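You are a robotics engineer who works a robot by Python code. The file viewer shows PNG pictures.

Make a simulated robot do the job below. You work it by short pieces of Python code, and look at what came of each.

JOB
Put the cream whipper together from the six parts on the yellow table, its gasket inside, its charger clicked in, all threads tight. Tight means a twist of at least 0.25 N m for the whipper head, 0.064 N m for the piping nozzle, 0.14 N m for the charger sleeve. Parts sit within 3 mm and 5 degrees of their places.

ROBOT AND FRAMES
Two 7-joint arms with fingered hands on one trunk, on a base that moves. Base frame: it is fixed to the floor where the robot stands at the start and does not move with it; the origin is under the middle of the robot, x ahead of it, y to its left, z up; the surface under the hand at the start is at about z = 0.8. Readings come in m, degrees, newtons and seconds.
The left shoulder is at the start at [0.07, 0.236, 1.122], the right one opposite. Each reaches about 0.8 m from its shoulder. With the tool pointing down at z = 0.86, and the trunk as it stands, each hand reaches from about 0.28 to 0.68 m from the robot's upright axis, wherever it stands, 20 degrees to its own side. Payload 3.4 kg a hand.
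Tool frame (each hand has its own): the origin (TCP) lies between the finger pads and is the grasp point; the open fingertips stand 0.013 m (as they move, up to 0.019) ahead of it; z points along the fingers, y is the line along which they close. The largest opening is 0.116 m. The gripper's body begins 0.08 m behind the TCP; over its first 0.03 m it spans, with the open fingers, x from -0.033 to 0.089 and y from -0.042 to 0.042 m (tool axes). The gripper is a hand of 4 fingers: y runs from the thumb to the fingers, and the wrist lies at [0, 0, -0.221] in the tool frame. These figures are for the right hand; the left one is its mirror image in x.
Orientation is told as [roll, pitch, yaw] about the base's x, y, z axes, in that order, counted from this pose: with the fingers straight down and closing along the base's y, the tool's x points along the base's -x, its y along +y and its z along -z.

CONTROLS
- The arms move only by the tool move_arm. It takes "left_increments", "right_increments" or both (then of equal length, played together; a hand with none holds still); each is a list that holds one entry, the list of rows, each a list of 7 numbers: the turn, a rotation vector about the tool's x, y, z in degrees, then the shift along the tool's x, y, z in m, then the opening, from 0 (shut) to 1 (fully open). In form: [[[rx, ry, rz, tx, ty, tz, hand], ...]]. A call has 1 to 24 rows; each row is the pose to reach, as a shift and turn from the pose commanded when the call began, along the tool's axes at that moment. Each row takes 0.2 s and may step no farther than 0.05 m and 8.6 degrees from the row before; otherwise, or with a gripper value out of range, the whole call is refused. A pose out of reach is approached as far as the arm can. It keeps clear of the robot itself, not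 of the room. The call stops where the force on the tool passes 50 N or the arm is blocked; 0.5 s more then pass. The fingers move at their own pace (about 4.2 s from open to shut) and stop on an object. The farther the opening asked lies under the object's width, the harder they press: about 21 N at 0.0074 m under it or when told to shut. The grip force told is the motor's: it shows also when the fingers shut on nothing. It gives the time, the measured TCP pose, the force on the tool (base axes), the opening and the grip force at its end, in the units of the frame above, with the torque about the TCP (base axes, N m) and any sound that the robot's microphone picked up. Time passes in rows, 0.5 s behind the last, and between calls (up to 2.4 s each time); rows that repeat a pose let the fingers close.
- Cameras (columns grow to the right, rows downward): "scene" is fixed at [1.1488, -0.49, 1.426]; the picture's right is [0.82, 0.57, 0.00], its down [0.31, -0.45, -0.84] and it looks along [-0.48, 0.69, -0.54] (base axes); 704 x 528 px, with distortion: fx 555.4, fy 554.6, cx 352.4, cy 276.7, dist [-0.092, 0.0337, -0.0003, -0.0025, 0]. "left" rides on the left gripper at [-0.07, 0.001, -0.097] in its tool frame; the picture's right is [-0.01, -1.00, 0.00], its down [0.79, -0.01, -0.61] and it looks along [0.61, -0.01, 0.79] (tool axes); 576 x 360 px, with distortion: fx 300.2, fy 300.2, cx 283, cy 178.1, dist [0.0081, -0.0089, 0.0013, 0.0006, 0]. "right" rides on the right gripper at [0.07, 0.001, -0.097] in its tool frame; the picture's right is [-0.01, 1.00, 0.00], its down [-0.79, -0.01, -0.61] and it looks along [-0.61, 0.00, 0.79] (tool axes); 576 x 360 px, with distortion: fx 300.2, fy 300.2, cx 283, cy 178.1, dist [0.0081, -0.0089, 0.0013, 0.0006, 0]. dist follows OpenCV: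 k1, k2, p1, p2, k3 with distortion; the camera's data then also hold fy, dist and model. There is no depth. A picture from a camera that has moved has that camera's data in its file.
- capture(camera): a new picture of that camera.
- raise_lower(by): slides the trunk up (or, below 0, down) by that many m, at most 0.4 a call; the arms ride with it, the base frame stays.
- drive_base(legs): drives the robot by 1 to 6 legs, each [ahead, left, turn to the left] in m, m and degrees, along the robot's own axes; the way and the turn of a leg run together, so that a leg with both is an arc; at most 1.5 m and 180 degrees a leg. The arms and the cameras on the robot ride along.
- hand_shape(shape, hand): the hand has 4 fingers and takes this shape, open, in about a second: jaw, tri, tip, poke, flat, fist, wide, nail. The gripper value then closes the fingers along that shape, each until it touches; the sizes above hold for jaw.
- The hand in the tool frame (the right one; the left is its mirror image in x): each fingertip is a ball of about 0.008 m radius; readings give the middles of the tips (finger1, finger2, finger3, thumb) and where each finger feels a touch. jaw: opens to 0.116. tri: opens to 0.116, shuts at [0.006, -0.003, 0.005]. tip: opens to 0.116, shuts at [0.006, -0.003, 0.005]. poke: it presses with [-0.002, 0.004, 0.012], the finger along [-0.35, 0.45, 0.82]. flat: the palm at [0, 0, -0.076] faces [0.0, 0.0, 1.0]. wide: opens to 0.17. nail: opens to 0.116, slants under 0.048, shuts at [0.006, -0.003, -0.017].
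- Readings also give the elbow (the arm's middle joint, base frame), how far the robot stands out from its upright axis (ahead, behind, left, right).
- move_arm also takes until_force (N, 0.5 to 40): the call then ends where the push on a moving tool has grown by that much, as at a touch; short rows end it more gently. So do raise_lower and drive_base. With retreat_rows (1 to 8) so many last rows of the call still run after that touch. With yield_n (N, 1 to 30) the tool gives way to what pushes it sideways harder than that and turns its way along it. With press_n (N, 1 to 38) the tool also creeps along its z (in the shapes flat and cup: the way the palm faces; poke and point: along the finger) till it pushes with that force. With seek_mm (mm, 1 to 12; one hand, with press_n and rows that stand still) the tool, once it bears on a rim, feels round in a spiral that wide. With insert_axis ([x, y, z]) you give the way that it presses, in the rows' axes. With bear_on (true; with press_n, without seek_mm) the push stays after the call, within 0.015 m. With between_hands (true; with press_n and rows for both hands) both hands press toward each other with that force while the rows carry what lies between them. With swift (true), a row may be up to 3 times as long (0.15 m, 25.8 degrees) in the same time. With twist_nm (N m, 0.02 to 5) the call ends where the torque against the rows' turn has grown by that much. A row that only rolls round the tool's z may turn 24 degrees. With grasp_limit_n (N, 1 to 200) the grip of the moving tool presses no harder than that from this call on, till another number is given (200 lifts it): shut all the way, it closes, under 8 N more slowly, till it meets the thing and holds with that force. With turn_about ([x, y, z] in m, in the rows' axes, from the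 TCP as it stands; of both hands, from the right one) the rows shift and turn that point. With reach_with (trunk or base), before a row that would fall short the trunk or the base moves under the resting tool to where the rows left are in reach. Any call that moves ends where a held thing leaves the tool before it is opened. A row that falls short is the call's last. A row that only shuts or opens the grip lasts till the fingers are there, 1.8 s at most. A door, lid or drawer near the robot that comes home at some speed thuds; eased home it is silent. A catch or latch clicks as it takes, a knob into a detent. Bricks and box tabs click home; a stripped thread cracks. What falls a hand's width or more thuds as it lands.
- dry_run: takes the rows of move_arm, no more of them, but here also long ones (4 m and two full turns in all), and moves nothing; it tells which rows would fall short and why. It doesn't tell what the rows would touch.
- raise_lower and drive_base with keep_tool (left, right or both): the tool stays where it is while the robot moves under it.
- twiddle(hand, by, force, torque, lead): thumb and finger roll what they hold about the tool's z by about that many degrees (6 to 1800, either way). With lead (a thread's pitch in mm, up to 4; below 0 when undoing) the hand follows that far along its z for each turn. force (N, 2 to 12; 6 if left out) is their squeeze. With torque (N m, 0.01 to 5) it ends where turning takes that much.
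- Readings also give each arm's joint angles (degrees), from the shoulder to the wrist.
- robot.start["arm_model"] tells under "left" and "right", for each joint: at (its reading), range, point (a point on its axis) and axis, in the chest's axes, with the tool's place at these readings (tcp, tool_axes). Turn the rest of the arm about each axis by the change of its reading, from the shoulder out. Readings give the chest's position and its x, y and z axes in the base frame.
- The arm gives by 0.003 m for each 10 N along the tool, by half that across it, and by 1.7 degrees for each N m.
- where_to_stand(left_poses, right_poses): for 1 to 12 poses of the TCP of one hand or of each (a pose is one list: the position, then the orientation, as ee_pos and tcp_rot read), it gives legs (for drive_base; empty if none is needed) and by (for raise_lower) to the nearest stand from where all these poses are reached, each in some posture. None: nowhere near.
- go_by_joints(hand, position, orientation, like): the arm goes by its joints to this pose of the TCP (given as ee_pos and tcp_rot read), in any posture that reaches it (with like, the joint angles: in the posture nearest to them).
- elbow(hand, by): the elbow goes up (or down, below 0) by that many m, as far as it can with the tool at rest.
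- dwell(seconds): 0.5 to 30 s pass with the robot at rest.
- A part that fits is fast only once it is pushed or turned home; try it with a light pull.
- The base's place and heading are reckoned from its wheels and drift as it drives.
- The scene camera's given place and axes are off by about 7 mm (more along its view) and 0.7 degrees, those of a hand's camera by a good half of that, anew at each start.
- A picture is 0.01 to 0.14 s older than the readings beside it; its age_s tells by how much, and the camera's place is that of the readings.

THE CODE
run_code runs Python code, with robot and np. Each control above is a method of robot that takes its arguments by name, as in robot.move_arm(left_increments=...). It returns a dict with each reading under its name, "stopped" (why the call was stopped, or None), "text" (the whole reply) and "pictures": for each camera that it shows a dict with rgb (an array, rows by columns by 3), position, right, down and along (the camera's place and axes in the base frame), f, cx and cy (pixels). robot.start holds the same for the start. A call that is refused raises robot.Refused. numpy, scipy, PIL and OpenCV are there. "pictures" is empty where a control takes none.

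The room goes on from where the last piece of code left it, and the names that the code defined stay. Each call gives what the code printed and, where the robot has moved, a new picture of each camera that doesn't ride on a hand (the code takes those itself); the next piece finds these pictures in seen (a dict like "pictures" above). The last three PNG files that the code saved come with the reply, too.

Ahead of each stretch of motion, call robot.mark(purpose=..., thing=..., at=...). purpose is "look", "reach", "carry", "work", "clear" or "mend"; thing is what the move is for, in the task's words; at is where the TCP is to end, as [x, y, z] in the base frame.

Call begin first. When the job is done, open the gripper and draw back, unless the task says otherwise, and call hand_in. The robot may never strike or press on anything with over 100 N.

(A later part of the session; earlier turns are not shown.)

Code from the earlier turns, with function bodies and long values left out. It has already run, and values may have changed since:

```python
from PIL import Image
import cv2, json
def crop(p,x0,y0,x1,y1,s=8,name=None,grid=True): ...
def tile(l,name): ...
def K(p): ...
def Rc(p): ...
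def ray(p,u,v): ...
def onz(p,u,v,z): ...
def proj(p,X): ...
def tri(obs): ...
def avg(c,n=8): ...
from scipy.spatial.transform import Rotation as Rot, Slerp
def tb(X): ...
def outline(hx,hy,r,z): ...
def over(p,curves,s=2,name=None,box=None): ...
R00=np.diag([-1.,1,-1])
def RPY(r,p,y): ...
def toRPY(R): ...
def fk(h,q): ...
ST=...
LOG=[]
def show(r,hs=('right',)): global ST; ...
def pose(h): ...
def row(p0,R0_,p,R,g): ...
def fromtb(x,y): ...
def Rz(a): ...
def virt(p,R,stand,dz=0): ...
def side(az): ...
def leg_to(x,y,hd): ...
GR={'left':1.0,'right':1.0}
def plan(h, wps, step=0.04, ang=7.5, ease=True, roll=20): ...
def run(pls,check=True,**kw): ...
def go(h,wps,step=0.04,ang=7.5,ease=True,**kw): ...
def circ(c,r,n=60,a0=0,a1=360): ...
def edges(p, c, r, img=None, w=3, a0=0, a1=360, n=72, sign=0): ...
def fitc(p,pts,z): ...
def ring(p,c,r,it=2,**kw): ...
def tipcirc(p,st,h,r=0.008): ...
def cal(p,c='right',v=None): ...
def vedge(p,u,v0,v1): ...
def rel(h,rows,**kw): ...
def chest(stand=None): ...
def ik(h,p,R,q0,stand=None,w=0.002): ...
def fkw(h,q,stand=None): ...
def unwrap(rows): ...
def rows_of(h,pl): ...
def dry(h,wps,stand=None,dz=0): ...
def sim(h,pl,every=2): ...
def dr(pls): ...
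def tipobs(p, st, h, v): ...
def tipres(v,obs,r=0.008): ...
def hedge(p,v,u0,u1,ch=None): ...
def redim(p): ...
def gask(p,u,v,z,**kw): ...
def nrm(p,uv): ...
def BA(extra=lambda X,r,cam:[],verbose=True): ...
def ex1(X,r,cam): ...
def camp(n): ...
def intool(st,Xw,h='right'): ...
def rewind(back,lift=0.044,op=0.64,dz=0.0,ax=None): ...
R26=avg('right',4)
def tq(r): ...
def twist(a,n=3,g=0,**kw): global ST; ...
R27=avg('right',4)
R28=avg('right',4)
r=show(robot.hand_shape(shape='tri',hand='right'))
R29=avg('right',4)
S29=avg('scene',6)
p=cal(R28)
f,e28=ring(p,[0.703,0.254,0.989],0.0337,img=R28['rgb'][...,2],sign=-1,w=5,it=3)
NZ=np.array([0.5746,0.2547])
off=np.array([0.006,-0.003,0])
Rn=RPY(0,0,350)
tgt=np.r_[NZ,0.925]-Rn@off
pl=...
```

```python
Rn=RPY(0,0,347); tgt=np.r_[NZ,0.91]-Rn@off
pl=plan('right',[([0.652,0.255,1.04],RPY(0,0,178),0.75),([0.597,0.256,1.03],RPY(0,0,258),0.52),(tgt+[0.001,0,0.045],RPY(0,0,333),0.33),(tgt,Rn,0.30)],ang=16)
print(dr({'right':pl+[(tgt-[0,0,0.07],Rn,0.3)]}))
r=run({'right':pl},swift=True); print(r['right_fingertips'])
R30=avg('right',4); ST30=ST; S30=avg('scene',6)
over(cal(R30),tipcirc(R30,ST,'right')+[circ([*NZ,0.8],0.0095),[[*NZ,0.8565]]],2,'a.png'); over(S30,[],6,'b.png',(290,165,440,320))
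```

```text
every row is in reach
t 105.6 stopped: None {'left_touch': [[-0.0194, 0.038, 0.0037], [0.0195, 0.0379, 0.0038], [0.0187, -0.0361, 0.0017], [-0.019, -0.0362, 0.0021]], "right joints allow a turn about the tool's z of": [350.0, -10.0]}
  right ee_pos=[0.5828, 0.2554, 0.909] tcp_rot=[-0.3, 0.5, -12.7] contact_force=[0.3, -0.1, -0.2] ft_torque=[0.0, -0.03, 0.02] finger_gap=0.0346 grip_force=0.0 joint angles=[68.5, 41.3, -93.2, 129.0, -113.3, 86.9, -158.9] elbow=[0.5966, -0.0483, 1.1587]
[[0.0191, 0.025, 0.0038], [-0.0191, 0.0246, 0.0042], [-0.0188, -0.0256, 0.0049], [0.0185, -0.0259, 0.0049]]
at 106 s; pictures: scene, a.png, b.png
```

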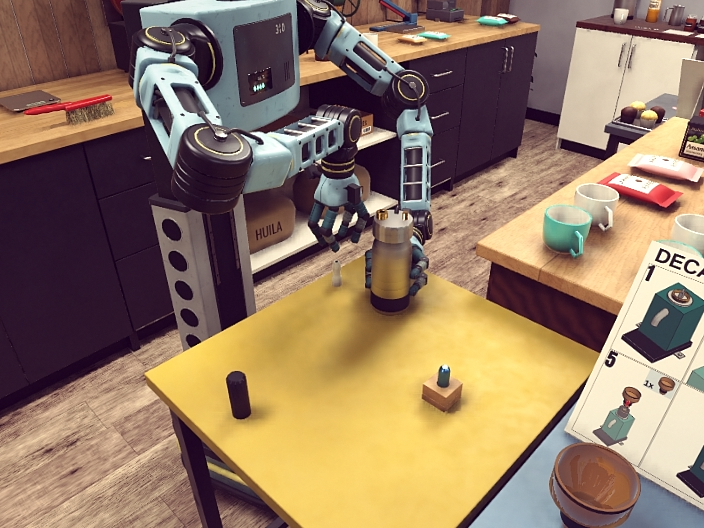

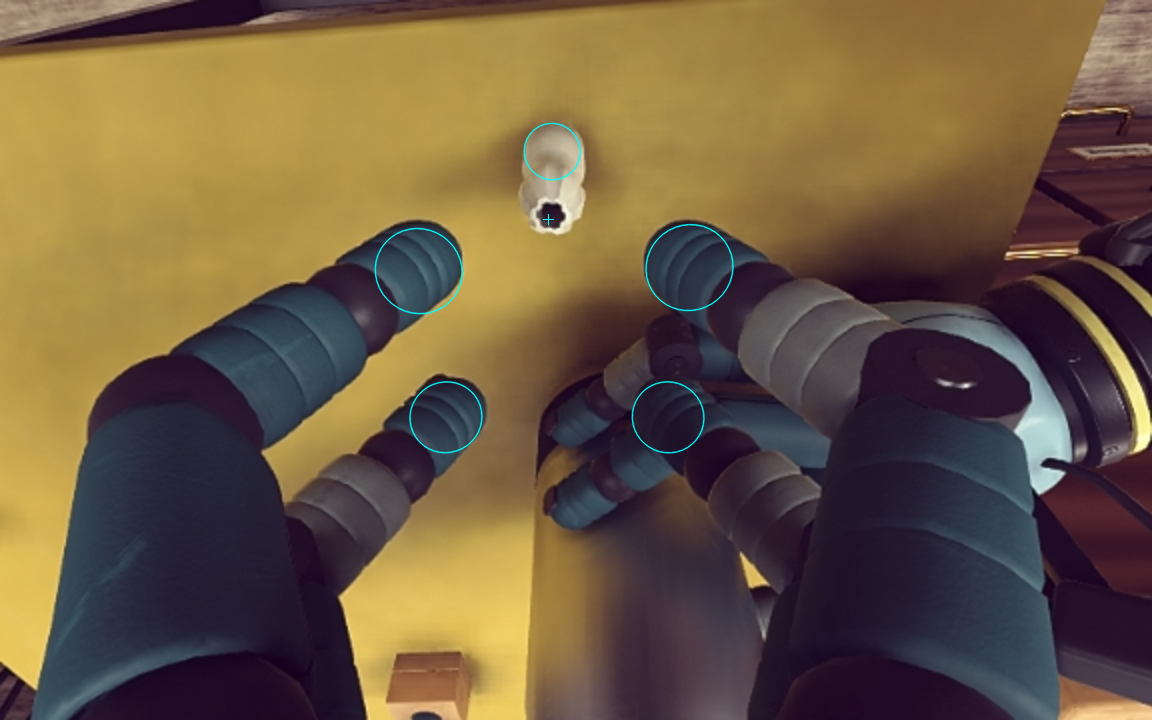

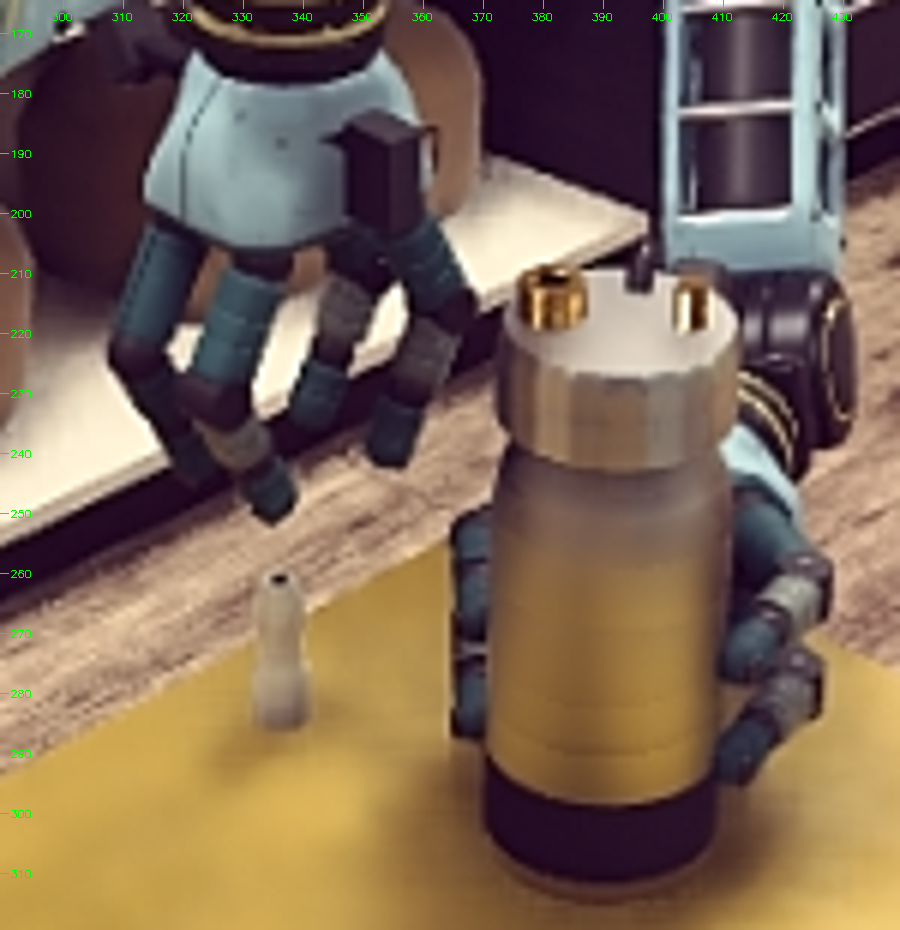

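```python
p=cal(R30); print(onz(p,275.4,107.6,0.8562), tri([(cal(R29),417,66.8),(camp('R13'),518.7,89.8),(camp('S'),336,261),(p,275.4,107.6)]))
NZ=onz(p,275.4,107.6,0.8562)[:2]*0.6+0.4*np.array([0.575,0.2545]); off=np.array([-0.019,0,0])
tgt=np.r_[NZ,0.845]-Rn@off; print(NZ,tgt)
robot.mark(purpose='reach',thing='piping nozzle',at=[float(v) for v in tgt])
r=go('right',[(tgt+[0.003,0,0.03],Rn,0.26),(tgt,Rn,0.23)],step=0.016); print(r['right_fingertips'])
R31=avg('right',4); ST31=ST; S31=avg('scene',6)
over(cal(R31),tipcirc(R31,ST,'right')+[circ([*NZ,0.8],0.0095),[[*NZ,0.8562]]],4,'a.png',(170,80,390,280)); over(S31,[],8,'b.png',(285,205,385,305))
```

```text
[0.574  0.2557 0.8562] (array([0.5744, 0.2552, 0.8559]), [array([0.2, 0.8]), array([ 0. , -0.2]), array([0.1, 0.2]), array([-0.7,  0.8])])
[0.5744 0.2552] [0.5559 0.2595 0.845 ]
t 107.4 stopped: None {'left_touch': [[-0.0194, 0.038, 0.0039], [0.0199, 0.0375, 0.004], [0.0189, -0.0368, 0.002], [-0.0187, -0.0355, 0.0018]], "right joints allow a turn about the tool's z of": [360.0, -40.0]}
  right ee_pos=[0.5539, 0.2585, 0.8465] tcp_rot=[0.2, -0.5, -13.3] contact_force=[-0.7, 0.7, -0.1] ft_torque=[0.02, -0.01, -0.03] finger_gap=0.0262 grip_force=0.0 joint angles=[61.6, 38.7, -101.1, 126.6, -126.1, 81.6, -154.1] elbow=[0.5901, -0.0351, 1.1282]
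[[0.019, 0.0211, 0.0053], [-0.0192, 0.0214, 0.0045], [-0.019, -0.0214, 0.0039], [0.018, -0.0212, 0.0055]]
at 107 s; pictures: scene, a.png, b.png
```

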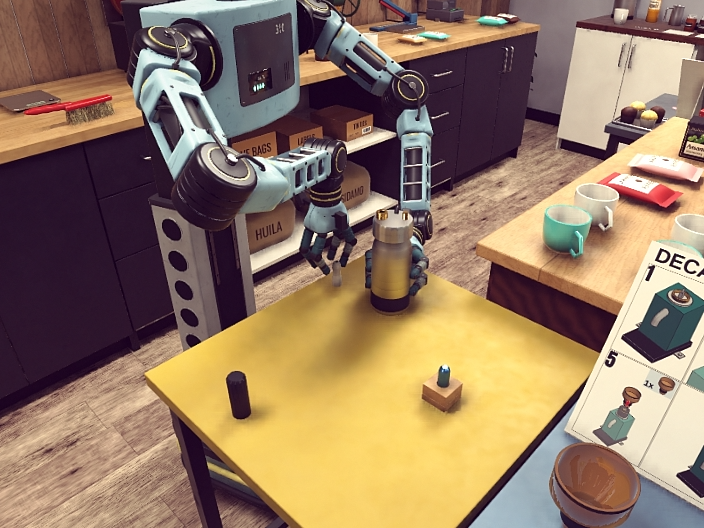

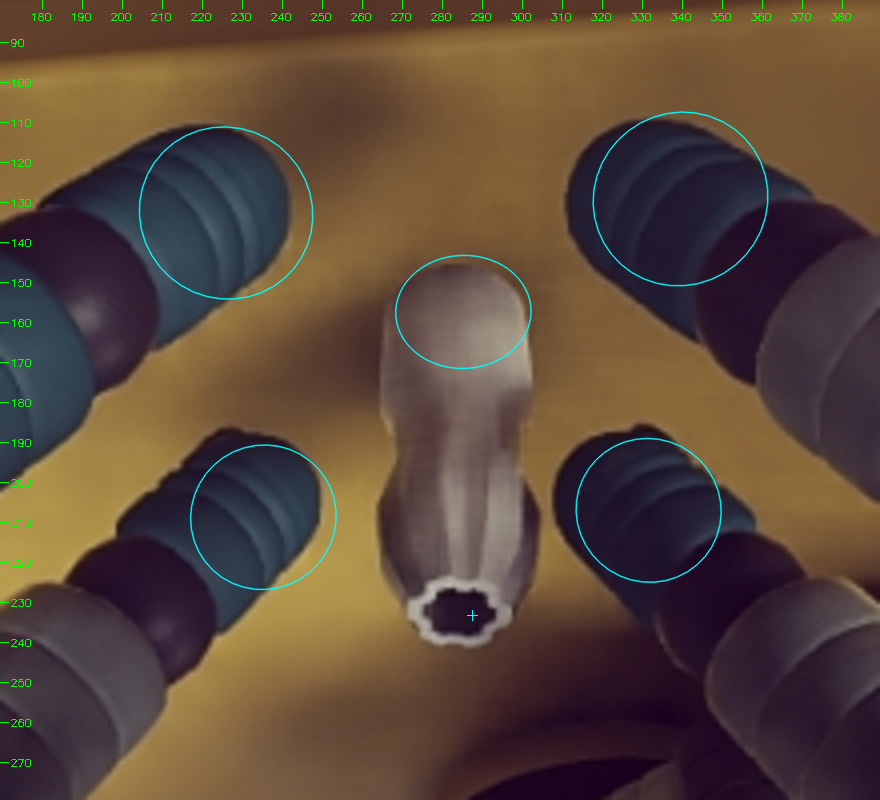

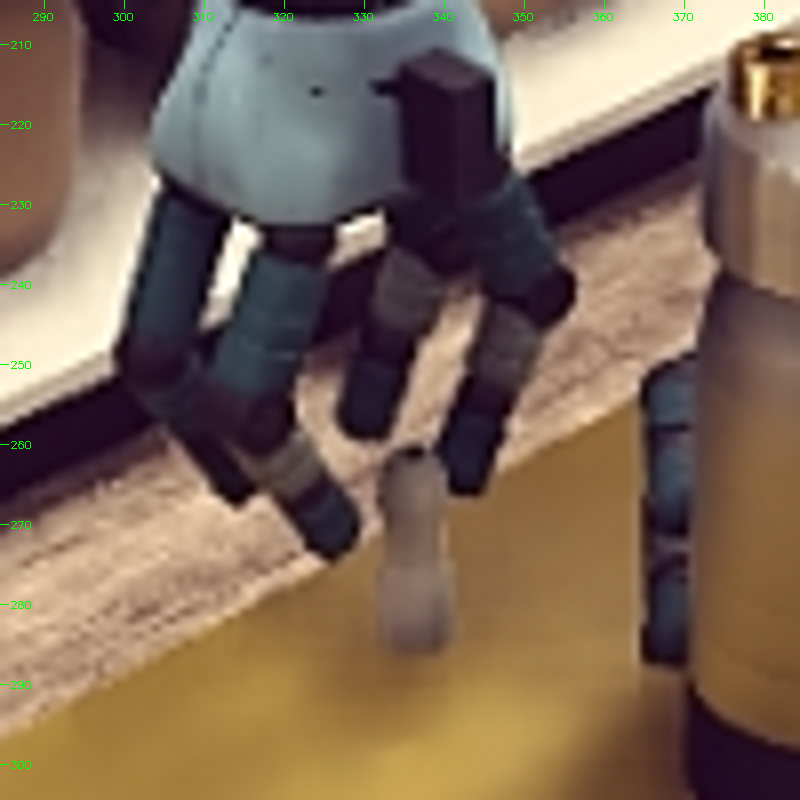

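```python
ids=[3,4,6,7,8,9,10,11,12,14,15,16,17,18,19,20,21,22,24,25,26,27,28,29,30,31]
To=[];Tr=[]
for n in ids:
    p=globals()[f'R{n}'];st=globals()[f'ST{n}'];Rt=RPY(*st['right_tcp_rot']);To.append(Rt.T@(p['position']-st['right_ee_pos']));Tr.append(Rt.T@Rc(p))
To=np.array(To); print(np.median(To,0),To.std(0),To[-2:]); Rm_=Rot.from_matrix(Tr).mean(); dv=(Rm_.inv()*Rot.from_matrix(Tr)).as_rotvec(); Rm_=Rm_*Rot.from_rotvec(np.median(dv,0)); print(Rm_.as_matrix().T,dv.std(0))
CO=np.median(To,0); CR=Rm_.as_matrix()
def tcam(p):
    # the picture with its camera placed in an upright frame that rides with the tool (x'=-x, y'=y, z'=-z)
    q=dict(p); q['position']=R00@CO; q['right'],q['down'],q['along']=(R00@CR).T; return cal(q)
def ppose(p):
    Rt=Rc(p)@CR.T; return p['position']-Rt@CO,Rt
print(ppose(R31)[0],toRPY(ppose(R31)[1]))
q=tcam(R31); zt=ppose(R31)[0][2]
print('tip',R00@onz(q,284.4,232.3,0.8562-zt),'base edge',R00@onz(q,283.5,145.3,0.8-zt))
print(proj(q,[R00@[-0.019,0,0.005],R00@[0.019,0,0.005]]))
c=onz(q,284.4,232.3,0.8562-zt)
over(q,[circ([c[0],c[1],0.8+h_-zt],r_) for h_,r_ in ((0,0.0093),(0.016,0.0093),(0.026,0.0072),(0.043,0.0087),(0.0562,0.005))],7,'a.png',(230,130,340,255))
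```

```text
[ 0.0704  0.0009 -0.0975] [0.0011 0.0007 0.0007] [[ 0.0714  0.001  -0.0967]
 [ 0.0697 -0.0006 -0.0953]]
[[-0.009   1.      0.    ]
 [-0.7948 -0.0071 -0.6069]
 [-0.6069 -0.0055  0.7948]] [0.0012 0.0014 0.0015]
[0.5543 0.2569 0.8443] [  0.2192  -0.5428 -13.3185]
tip [-0.0192  0.0017 -0.0119] base edge [-0.0112  0.0019  0.0443]
[[280.1909 204.3948]
 [278.7504 129.5345]]
at 107 s; pictures: a.png
```

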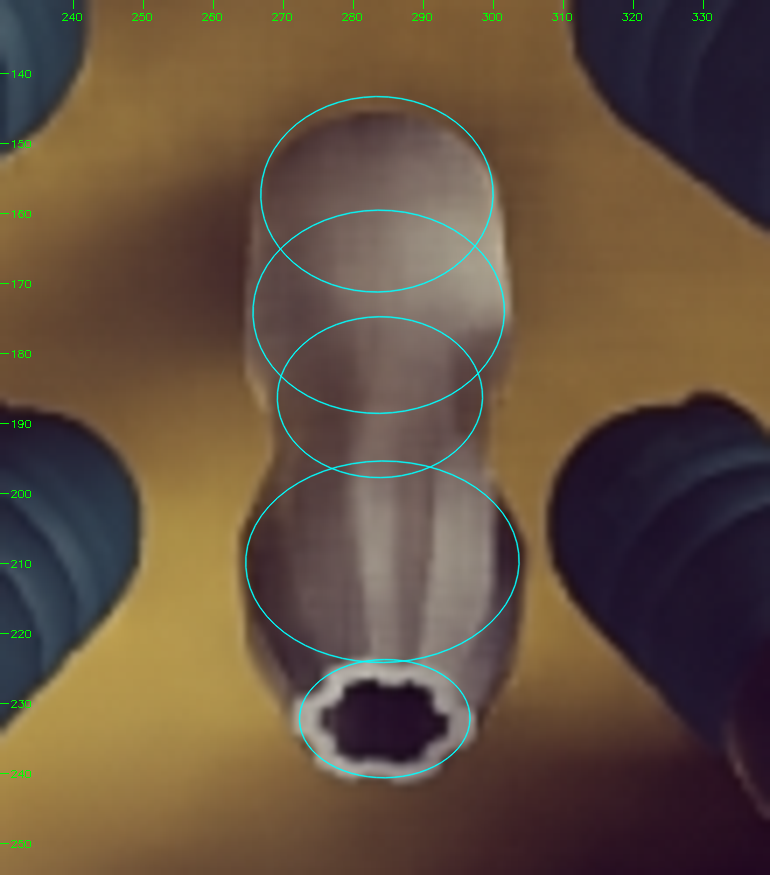

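```python
r=rel('right',[[0,0,0,-0.0006,0.0022,-0.001,0.2]]+[[0,0,0,-0.0006,0.0022,-0.001,0.0]]*3,grasp_limit_n=7.5); print(r['right_fingertips'])
R32=avg('right',4); ST32=ST; S32=avg('scene',6); print(ppose(R32)[0],toRPY(ppose(R32)[1]))
over(cal(R32),[],4,'a.png',(170,80,390,280)); over(S32,[],8,'b.png',(285,205,385,305))
```

```text
t 109.1 stopped: None {'left_mean force': [-0.2, -0.28, 0.44], 'left_touch': [[-0.0192, 0.0375, 0.0034], [0.0183, 0.038, 0.0042], [0.0187, -0.0358, 0.0023], [-0.0193, -0.0367, 0.0017]], 'right_mean force': [-0.2, -0.26, -0.1], 'right_touch': [None, [-0.02, 0.0077, 0.0056], [-0.0201, -0.009, 0.0062], None], "right joints allow a turn about the tool's z of": [360.0, -40.0]}
  right ee_pos=[0.5561, 0.2599, 0.8464] tcp_rot=[0.2, -0.5, -13.3] contact_force=[-0.5, 0.2, 0.2] ft_torque=[0.02, -0.02, -0.01] finger_gap=0.005 grip_force=3.3 joint angles=[61.8, 38.4, -100.7, 126.3, -125.6, 81.7, -154.3] elbow=[0.5938, -0.0356, 1.1289]
[[0.0185, 0.0055, 0.0043], [-0.0195, 0.0143, 0.0042], [-0.0194, -0.0149, 0.0054], [0.0175, -0.0063, 0.0037]]
[0.5558 0.2591 0.847 ] [  0.2744  -0.4868 -13.312 ]
at 109 s; pictures: scene, a.png, b.png
```

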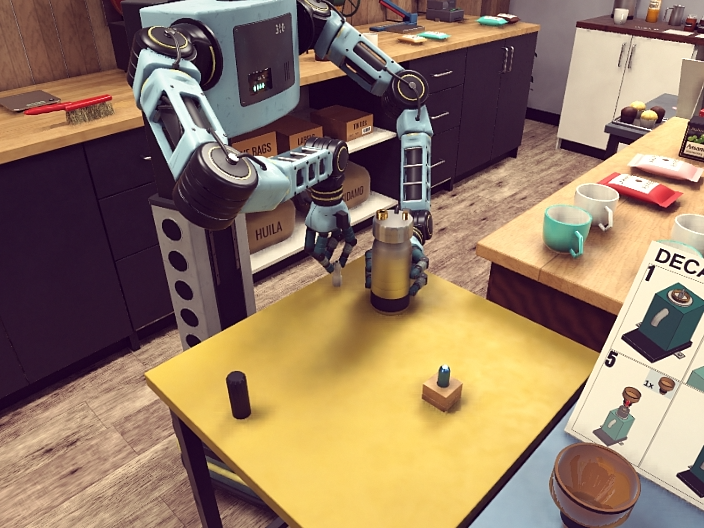

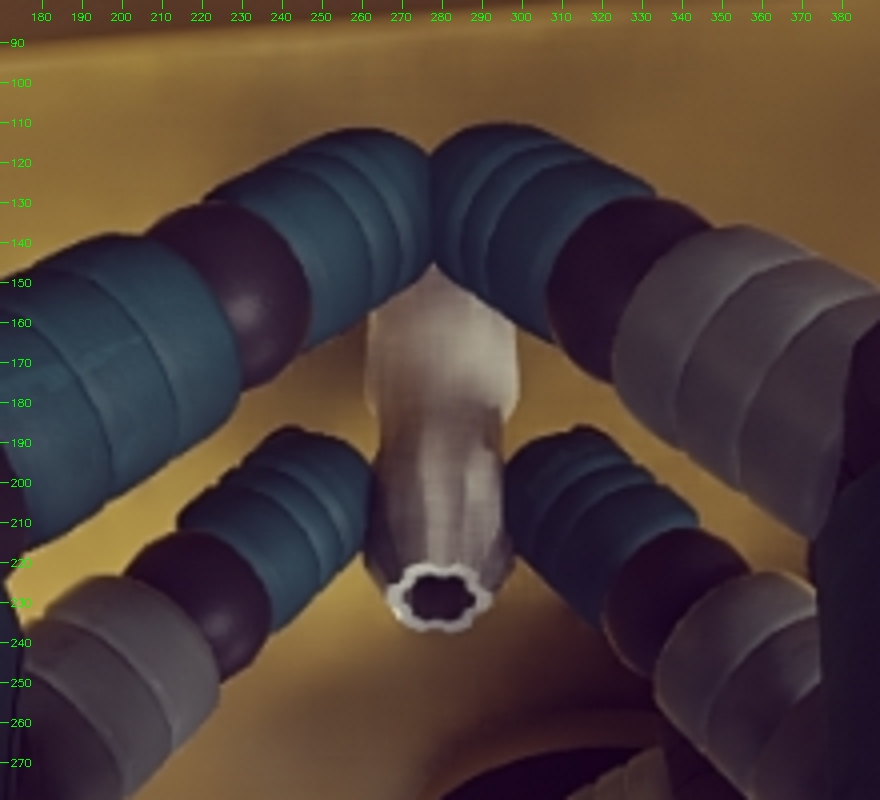

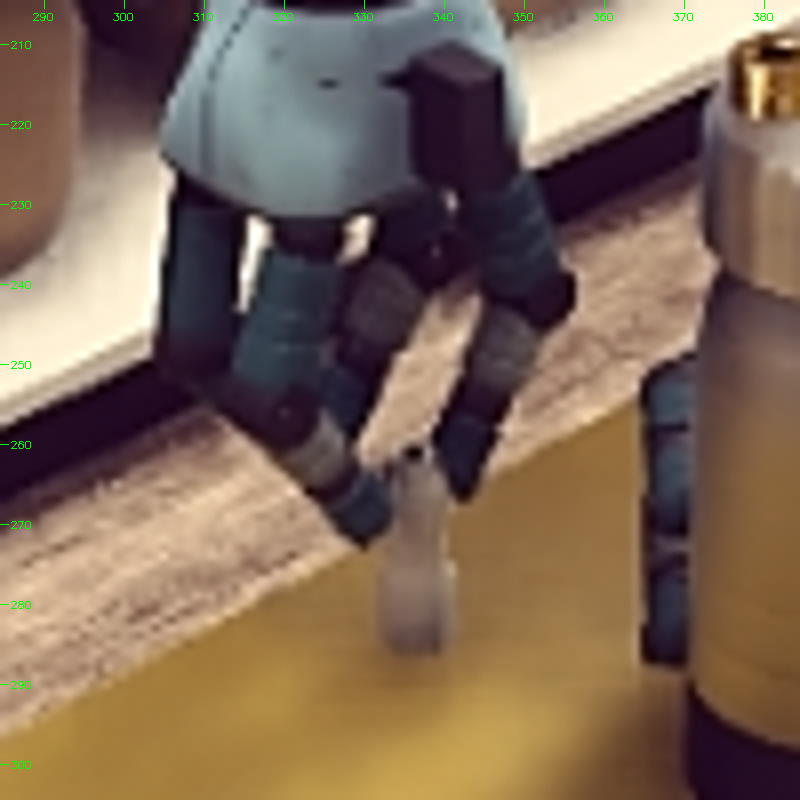

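```python
Rgr=RPY(0.22,-0.5,-13.3); nb=np.array([-0.0200,-0.0004,0.0465])
STUD=np.array([0.7220,0.2642,1.0008]); SOCK=np.array([0.6846,0.246,0.998])
Rp=Rz(-22)@Rgr; tgt=STUD+[0,0,0.012]-Rp@nb; print(tgt)
robot.mark(purpose='carry',thing='piping nozzle',at=[float(tgt[0]),float(tgt[1]),1.043])
p_,R_=pose('right')
r=go('right',[(p_+[0.001,0,0.06],Rgr,0),([0.585,0.263,1.03],Rz(-8)@Rgr,0),([0.655,0.271,1.085],Rz(-18)@Rgr,0),(tgt+[-0.005,0,0.012],Rp,0),(tgt,Rp,0)],step=0.025,grasp_limit_n=16)
print(r['right_fingertips'])
R33=avg('right',4); ST33=ST; S33=avg('scene',6); print(ppose(R33)[0],toRPY(ppose(R33)[1]))
def cs(S): q=camp('S'); q['rgb']=S['rgb']; return q
over(cal(R33),[circ(STUD,0.004),circ(SOCK,0.0053),circ([0.7028,0.2532,0.99],0.0338)],4,'a.png',(150,30,390,260)); over(cs(S33),[[STUD]],12,'b.png',(365,160,435,230))
```

```text
[0.7055 0.2762 1.0591]
t 112.7 stopped: None {'left_touch': [[-0.0188, 0.0376, 0.0048], [0.0188, 0.0381, 0.0041], [0.0185, -0.0362, 0.0025], [-0.019, -0.036, 0.0024]], 'right_touch': [None, [-0.0204, 0.0084, 0.0065], [-0.0199, -0.0087, 0.0058], None], "right joints allow a turn about the tool's z of": [320.0, -10.0]}
  right ee_pos=[0.7048, 0.2787, 1.0584] tcp_rot=[0.3, -0.5, -35.3] contact_force=[0.7, 1.2, 0.0] ft_torque=[-0.02, 0.03, 0.01] finger_gap=0.0051 grip_force=3.1 joint angles=[87.0, 34.4, -80.1, 106.6, -90.7, 98.6, -153.3] elbow=[0.6272, -0.0143, 1.2377]
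[[0.0185, 0.0055, 0.0043], [-0.0195, 0.0143, 0.0042], [-0.0194, -0.0149, 0.0054], [0.0175, -0.0063, 0.0037]]
[0.7063 0.2785 1.0577] [  0.2507  -0.4679 -35.3672]
at 113 s; pictures: scene, a.png, b.png
```

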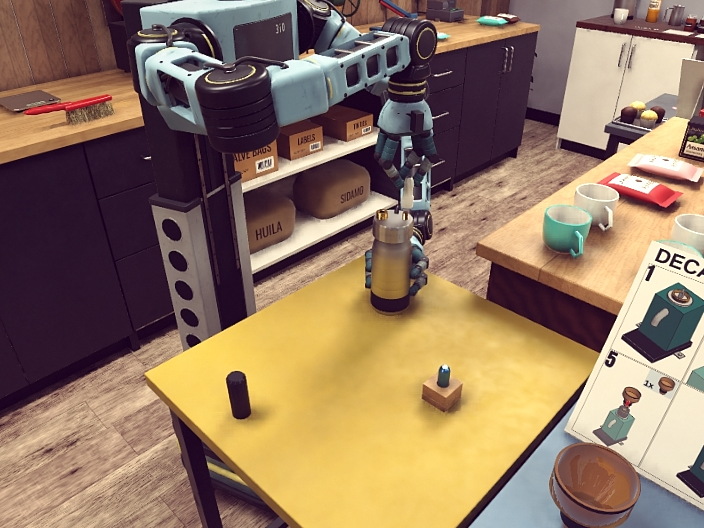

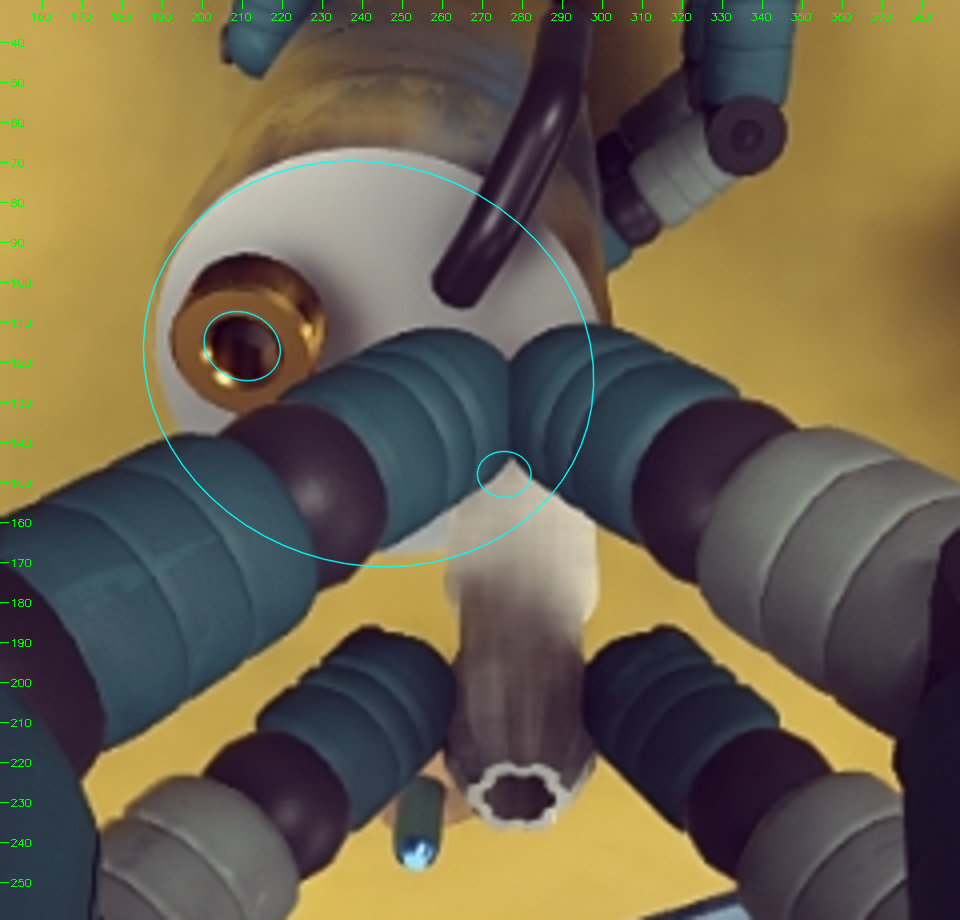

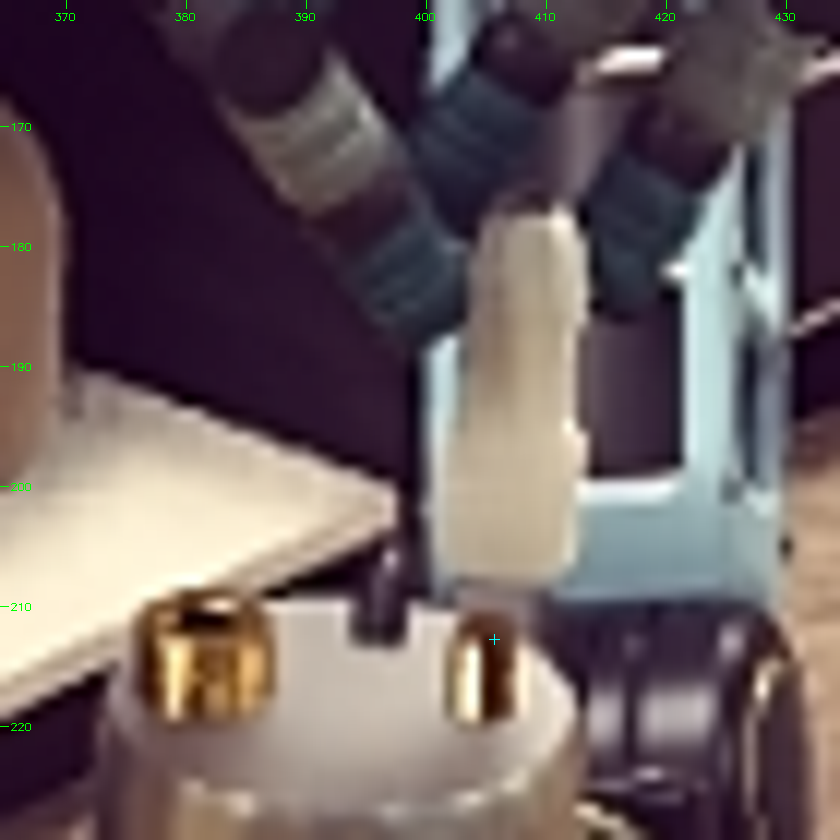

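```python
p=cal(R33)
c0=onz(p,244,117.5,0.99); 
def arcs(p,c,r,al,**kw): return np.vstack([edges(p,c,r,a0=a,a1=b,n=max(3,int((b-a)/4)),**kw) for a,b in al])
for a in range(0,360,20): print(a,proj(p,circ(c0,0.0338,1,a,a+1))[0].round(0),end='; ')
al=[(135,200),(235,262),(305,335)]
for i in range(3):
    e33=arcs(p,c0,0.0338,al,img=R33['rgb'][...,2],sign=-1,w=4); f=fitc(p,e33,0.99); c0[:2]=f[:2]
print()
for z in (0.987,0.989,0.991): print(z,fitc(p,e33,z),fitc(cal(R28),e28,z),onz(p,210.8,117.2,z+0.008),onz(cal(R28),309.4,117.6,z+0.008))
pt,Rt=ppose(R33); print('nozzle bottom',pt+Rt@nb, proj(cs(S33),pt+Rt@nb),proj(cs(S33),STUD))
a=crop(R33,180,55,305,180,7)
for u,v in e33: cv2.circle(a,(int((u-180+.5)*7),int((v-55+.5)*7)),2,(0,255,255),-1)
Image.fromarray(a).save('a.png')
```

```text
0 [278. 156.]; 20 [290. 145.]; 40 [299. 130.]; 60 [301. 112.]; 80 [296.  93.]; 100 [284.  77.]; 120 [265.  64.]; 140 [244.  59.]; 160 [222.  61.]; 180 [203.  71.]; 200 [191.  87.]; 220 [186. 105.]; 240 [188. 123.]; 260 [197. 139.]; 280 [210. 152.]; 300 [227. 161.]; 320 [244. 164.]; 340 [262. 162.]; 
0.987 [0.7033 0.2548 0.0342 0.0001] [0.7027 0.2547 0.0345 0.0001] [0.6861 0.2444 0.995 ] [0.6842 0.2473 0.995 ]
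0.989 [0.7027 0.2556 0.0338 0.0001] [0.7027 0.2537 0.0341 0.0001] [0.6856 0.2454 0.997 ] [0.6845 0.2464 0.997 ]
0.991 [0.702  0.2564 0.0333 0.0001] [0.7028 0.2527 0.0336 0.0001] [0.6851 0.2464 0.999 ] [0.6848 0.2455 0.999 ]
nozzle bottom [0.7228 0.2666 1.0114] [[407.0873 206.9307]] [[405.711  212.8261]]
at 113 s; pictures: a.png
```

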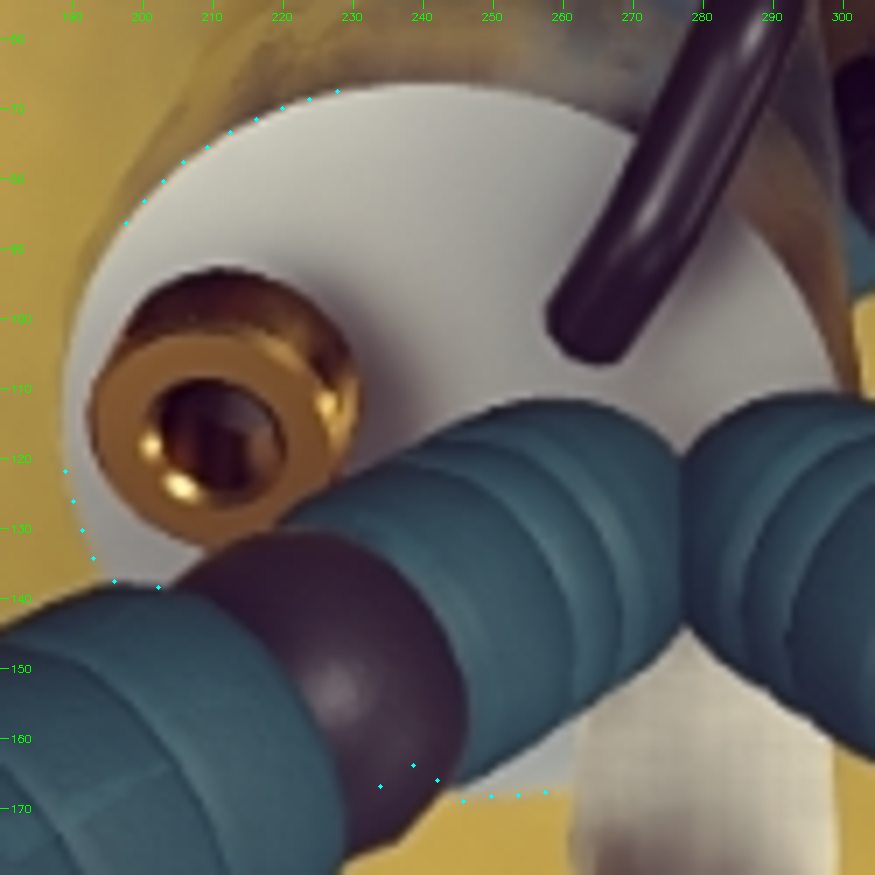

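```python
p_,R_=pose('right'); d=np.array([-0.0009,-0.0022,0])
pl=[(p_+d+[0,0,-dz],R_,0) for dz in np.r_[0.002,0.005,np.arange(0.007,0.026,0.001)]]
r=run({'right':pl},until_force=2.0); print(r['right_fingertips'])
R34=avg('right',4); ST34=ST; S34=avg('scene',6); print(ppose(R34)[0],toRPY(ppose(R34)[1]))
over(cal(R34),[],4,'a.png',(150,30,390,260)); over(cs(S34),[],12,'b.png',(365,160,435,230))
```

```text
t 117.0 stopped: stopped in row 19 (right hand): the force on the tool changed by as much as was asked; the commanded pose now lies on the row's line, as far along as the tool got {'left_touch': [[-0.0184, 0.0378, 0.0042], [0.019, 0.0375, 0.004], [0.0193, -0.0355, 0.0021], [-0.0198, -0.0353, 0.0023]], 'right_touch': [None, [-0.0202, 0.0076, 0.0067], [-0.0192, -0.0096, 0.0062], None], "right joints allow a turn about the tool's z of": [330.0, -10.0], 'stopped in row 19 (right hand)': "the force on the tool changed by as much as was asked; the commanded pose now lies on the row's line, as far along as the tool got"}
  right ee_pos=[0.7053, 0.2767, 1.0386] tcp_rot=[0.3, -0.6, -35.3] contact_force=[-0.6, 0.9, 0.2] ft_torque=[0.02, 0.02, 0.0] finger_gap=0.0051 grip_force=2.9 joint angles=[85.1, 35.3, -81.5, 107.5, -92.9, 96.6, -153.4] elbow=[0.6272, -0.0171, 1.2263]
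[[0.0185, 0.0055, 0.0043], [-0.0195, 0.0143, 0.0042], [-0.0194, -0.0149, 0.0054], [0.0175, -0.0063, 0.0037]]
[0.7044 0.2758 1.0388] [  0.2962  -0.5256 -35.2002]
at 117 s; pictures: scene, a.png, b.png
```

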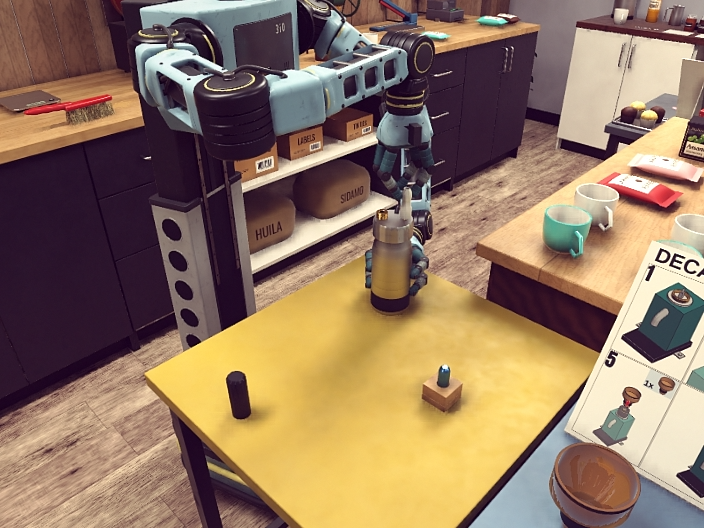

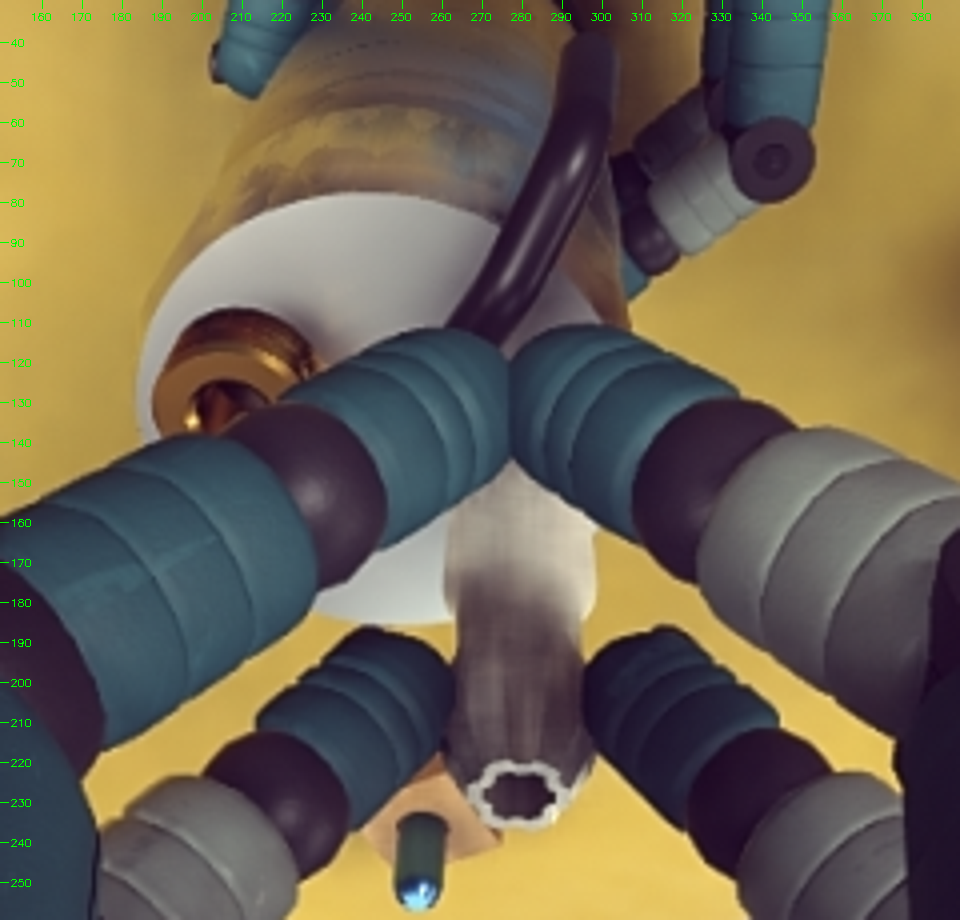

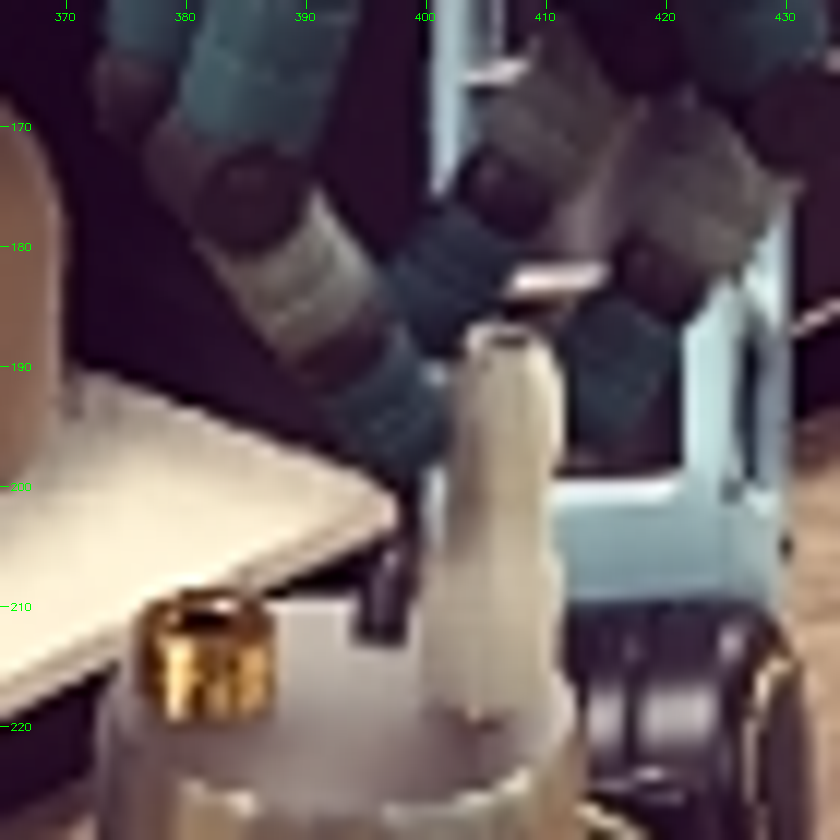

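```python
def arcpl(angs,c_tool,g=0,dz=None,shift=np.zeros(3)):
    p_,R_=pose('right'); c=p_+R_@c_tool; out=[]
    for i,a in enumerate(angs):
        R=Rz(-a)@R_; out.append((c+shift*min(1,(i+1)/2)-R@c_tool+[0,0,0 if dz is None else dz[i]],R,g))
    return out
nc=np.array([-0.0198,-0.0004,0.005])
def centre(c_tool): p_,R_=pose('right'); return p_+R_@c_tool
print(centre(nc))
robot.mark(purpose='work',thing='piping nozzle',at=[0.703,0.262,1.035])
r=run({'right':arcpl(np.r_[4,np.linspace(12,161,19)],nc)},press_n=2); print(centre(nc),r['left_ft_torque'])
R35=avg('right',4); ST35=ST; S35=avg('scene',6)
over(cal(R35),[],4,'a.png',(170,70,400,280)); over(cs(S35),[],12,'b.png',(365,160,435,230))
```

```text
[0.7213 0.2649 1.0338]
t 121.5 stopped: None {'left_touch': [[-0.0182, 0.0374, 0.004], [0.0192, 0.0377, 0.0037], [0.019, -0.0361, 0.0011], [-0.0185, -0.0361, 0.0022]], 'right_touch': [None, [-0.02, 0.0088, 0.0059], [-0.02, -0.0089, 0.0053], None], "right joints allow a turn about the tool's z of": [170.0, -170.0]}
  right ee_pos=[0.7415, 0.2578, 1.0374] tcp_rot=[0.4, -0.8, 163.7] contact_force=[2.2, -0.3, 2.6] ft_torque=[0.0, 0.02, 0.01] finger_gap=0.005 grip_force=2.9 joint angles=[82.1, 35.6, -77.6, 99.9, -94.4, 99.1, -0.7] elbow=[0.625, -0.0201, 1.2172]
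[0.7225 0.2637 1.0327] [0.05, -0.1, 0.01]
at 122 s; pictures: scene, a.png, b.png
```

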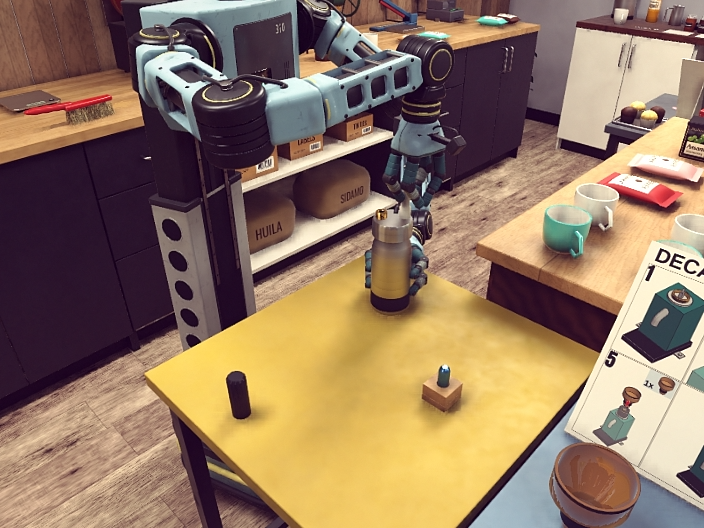

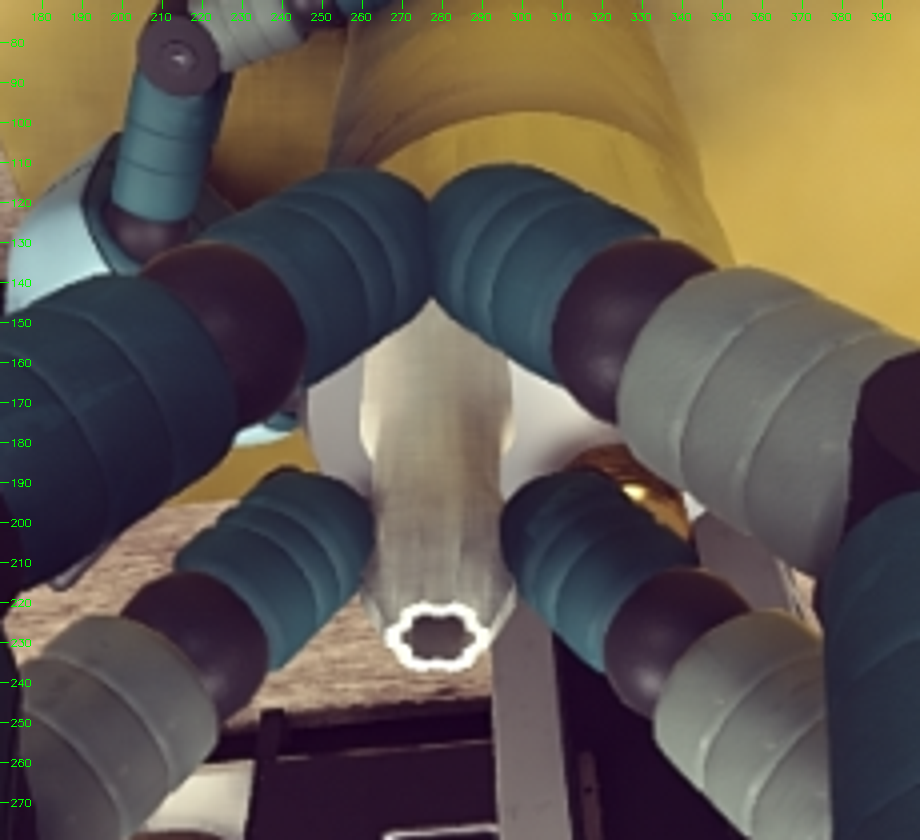

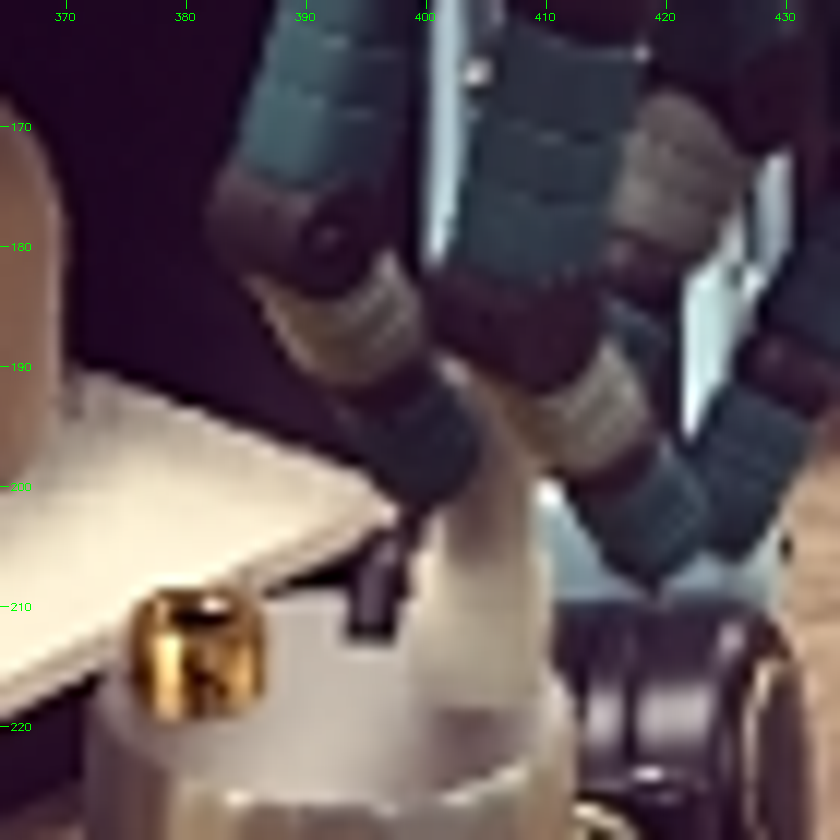

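```python
nc=np.array([-0.0202,-0.0003,0.005])
r=run({'right':arcpl(np.r_[4,np.linspace(12,156,19)],nc,shift=np.array([0.0013,0.0002,0]))},press_n=2); print(centre(nc),r['left_ft_torque'])
R36=avg('right',4); ST36=ST; S36=avg('scene',6)
over(cal(R36),[],4,'a.png',(170,70,400,280)); over(cs(S36),[],12,'b.png',(365,160,435,230))
```

```text
t 126.0 stopped: None {'left_touch': [[-0.0191, 0.0378, 0.004], [0.0189, 0.0379, 0.0032], [0.0188, -0.0362, 0.0022], [-0.0189, -0.036, 0.0018]], 'right_touch': [None, [-0.0196, 0.0078, 0.0065], [-0.0207, -0.0095, 0.0056], None], "right joints allow a turn about the tool's z of": [10.0, -330.0]}
  right ee_pos=[0.7011, 0.2627, 1.038] tcp_rot=[0.4, -0.8, 7.9] contact_force=[-1.3, 0.2, 1.4] ft_torque=[0.05, -0.03, -0.01] finger_gap=0.0049 grip_force=3.0 joint angles=[76.8, 37.3, -72.6, 110.6, -97.6, 101.7, 162.5] elbow=[0.6185, -0.0284, 1.2006]
[0.7212 0.2652 1.0333] [-0.01, 0.06, 0.01]
at 126 s; pictures: scene, a.png, b.png
```

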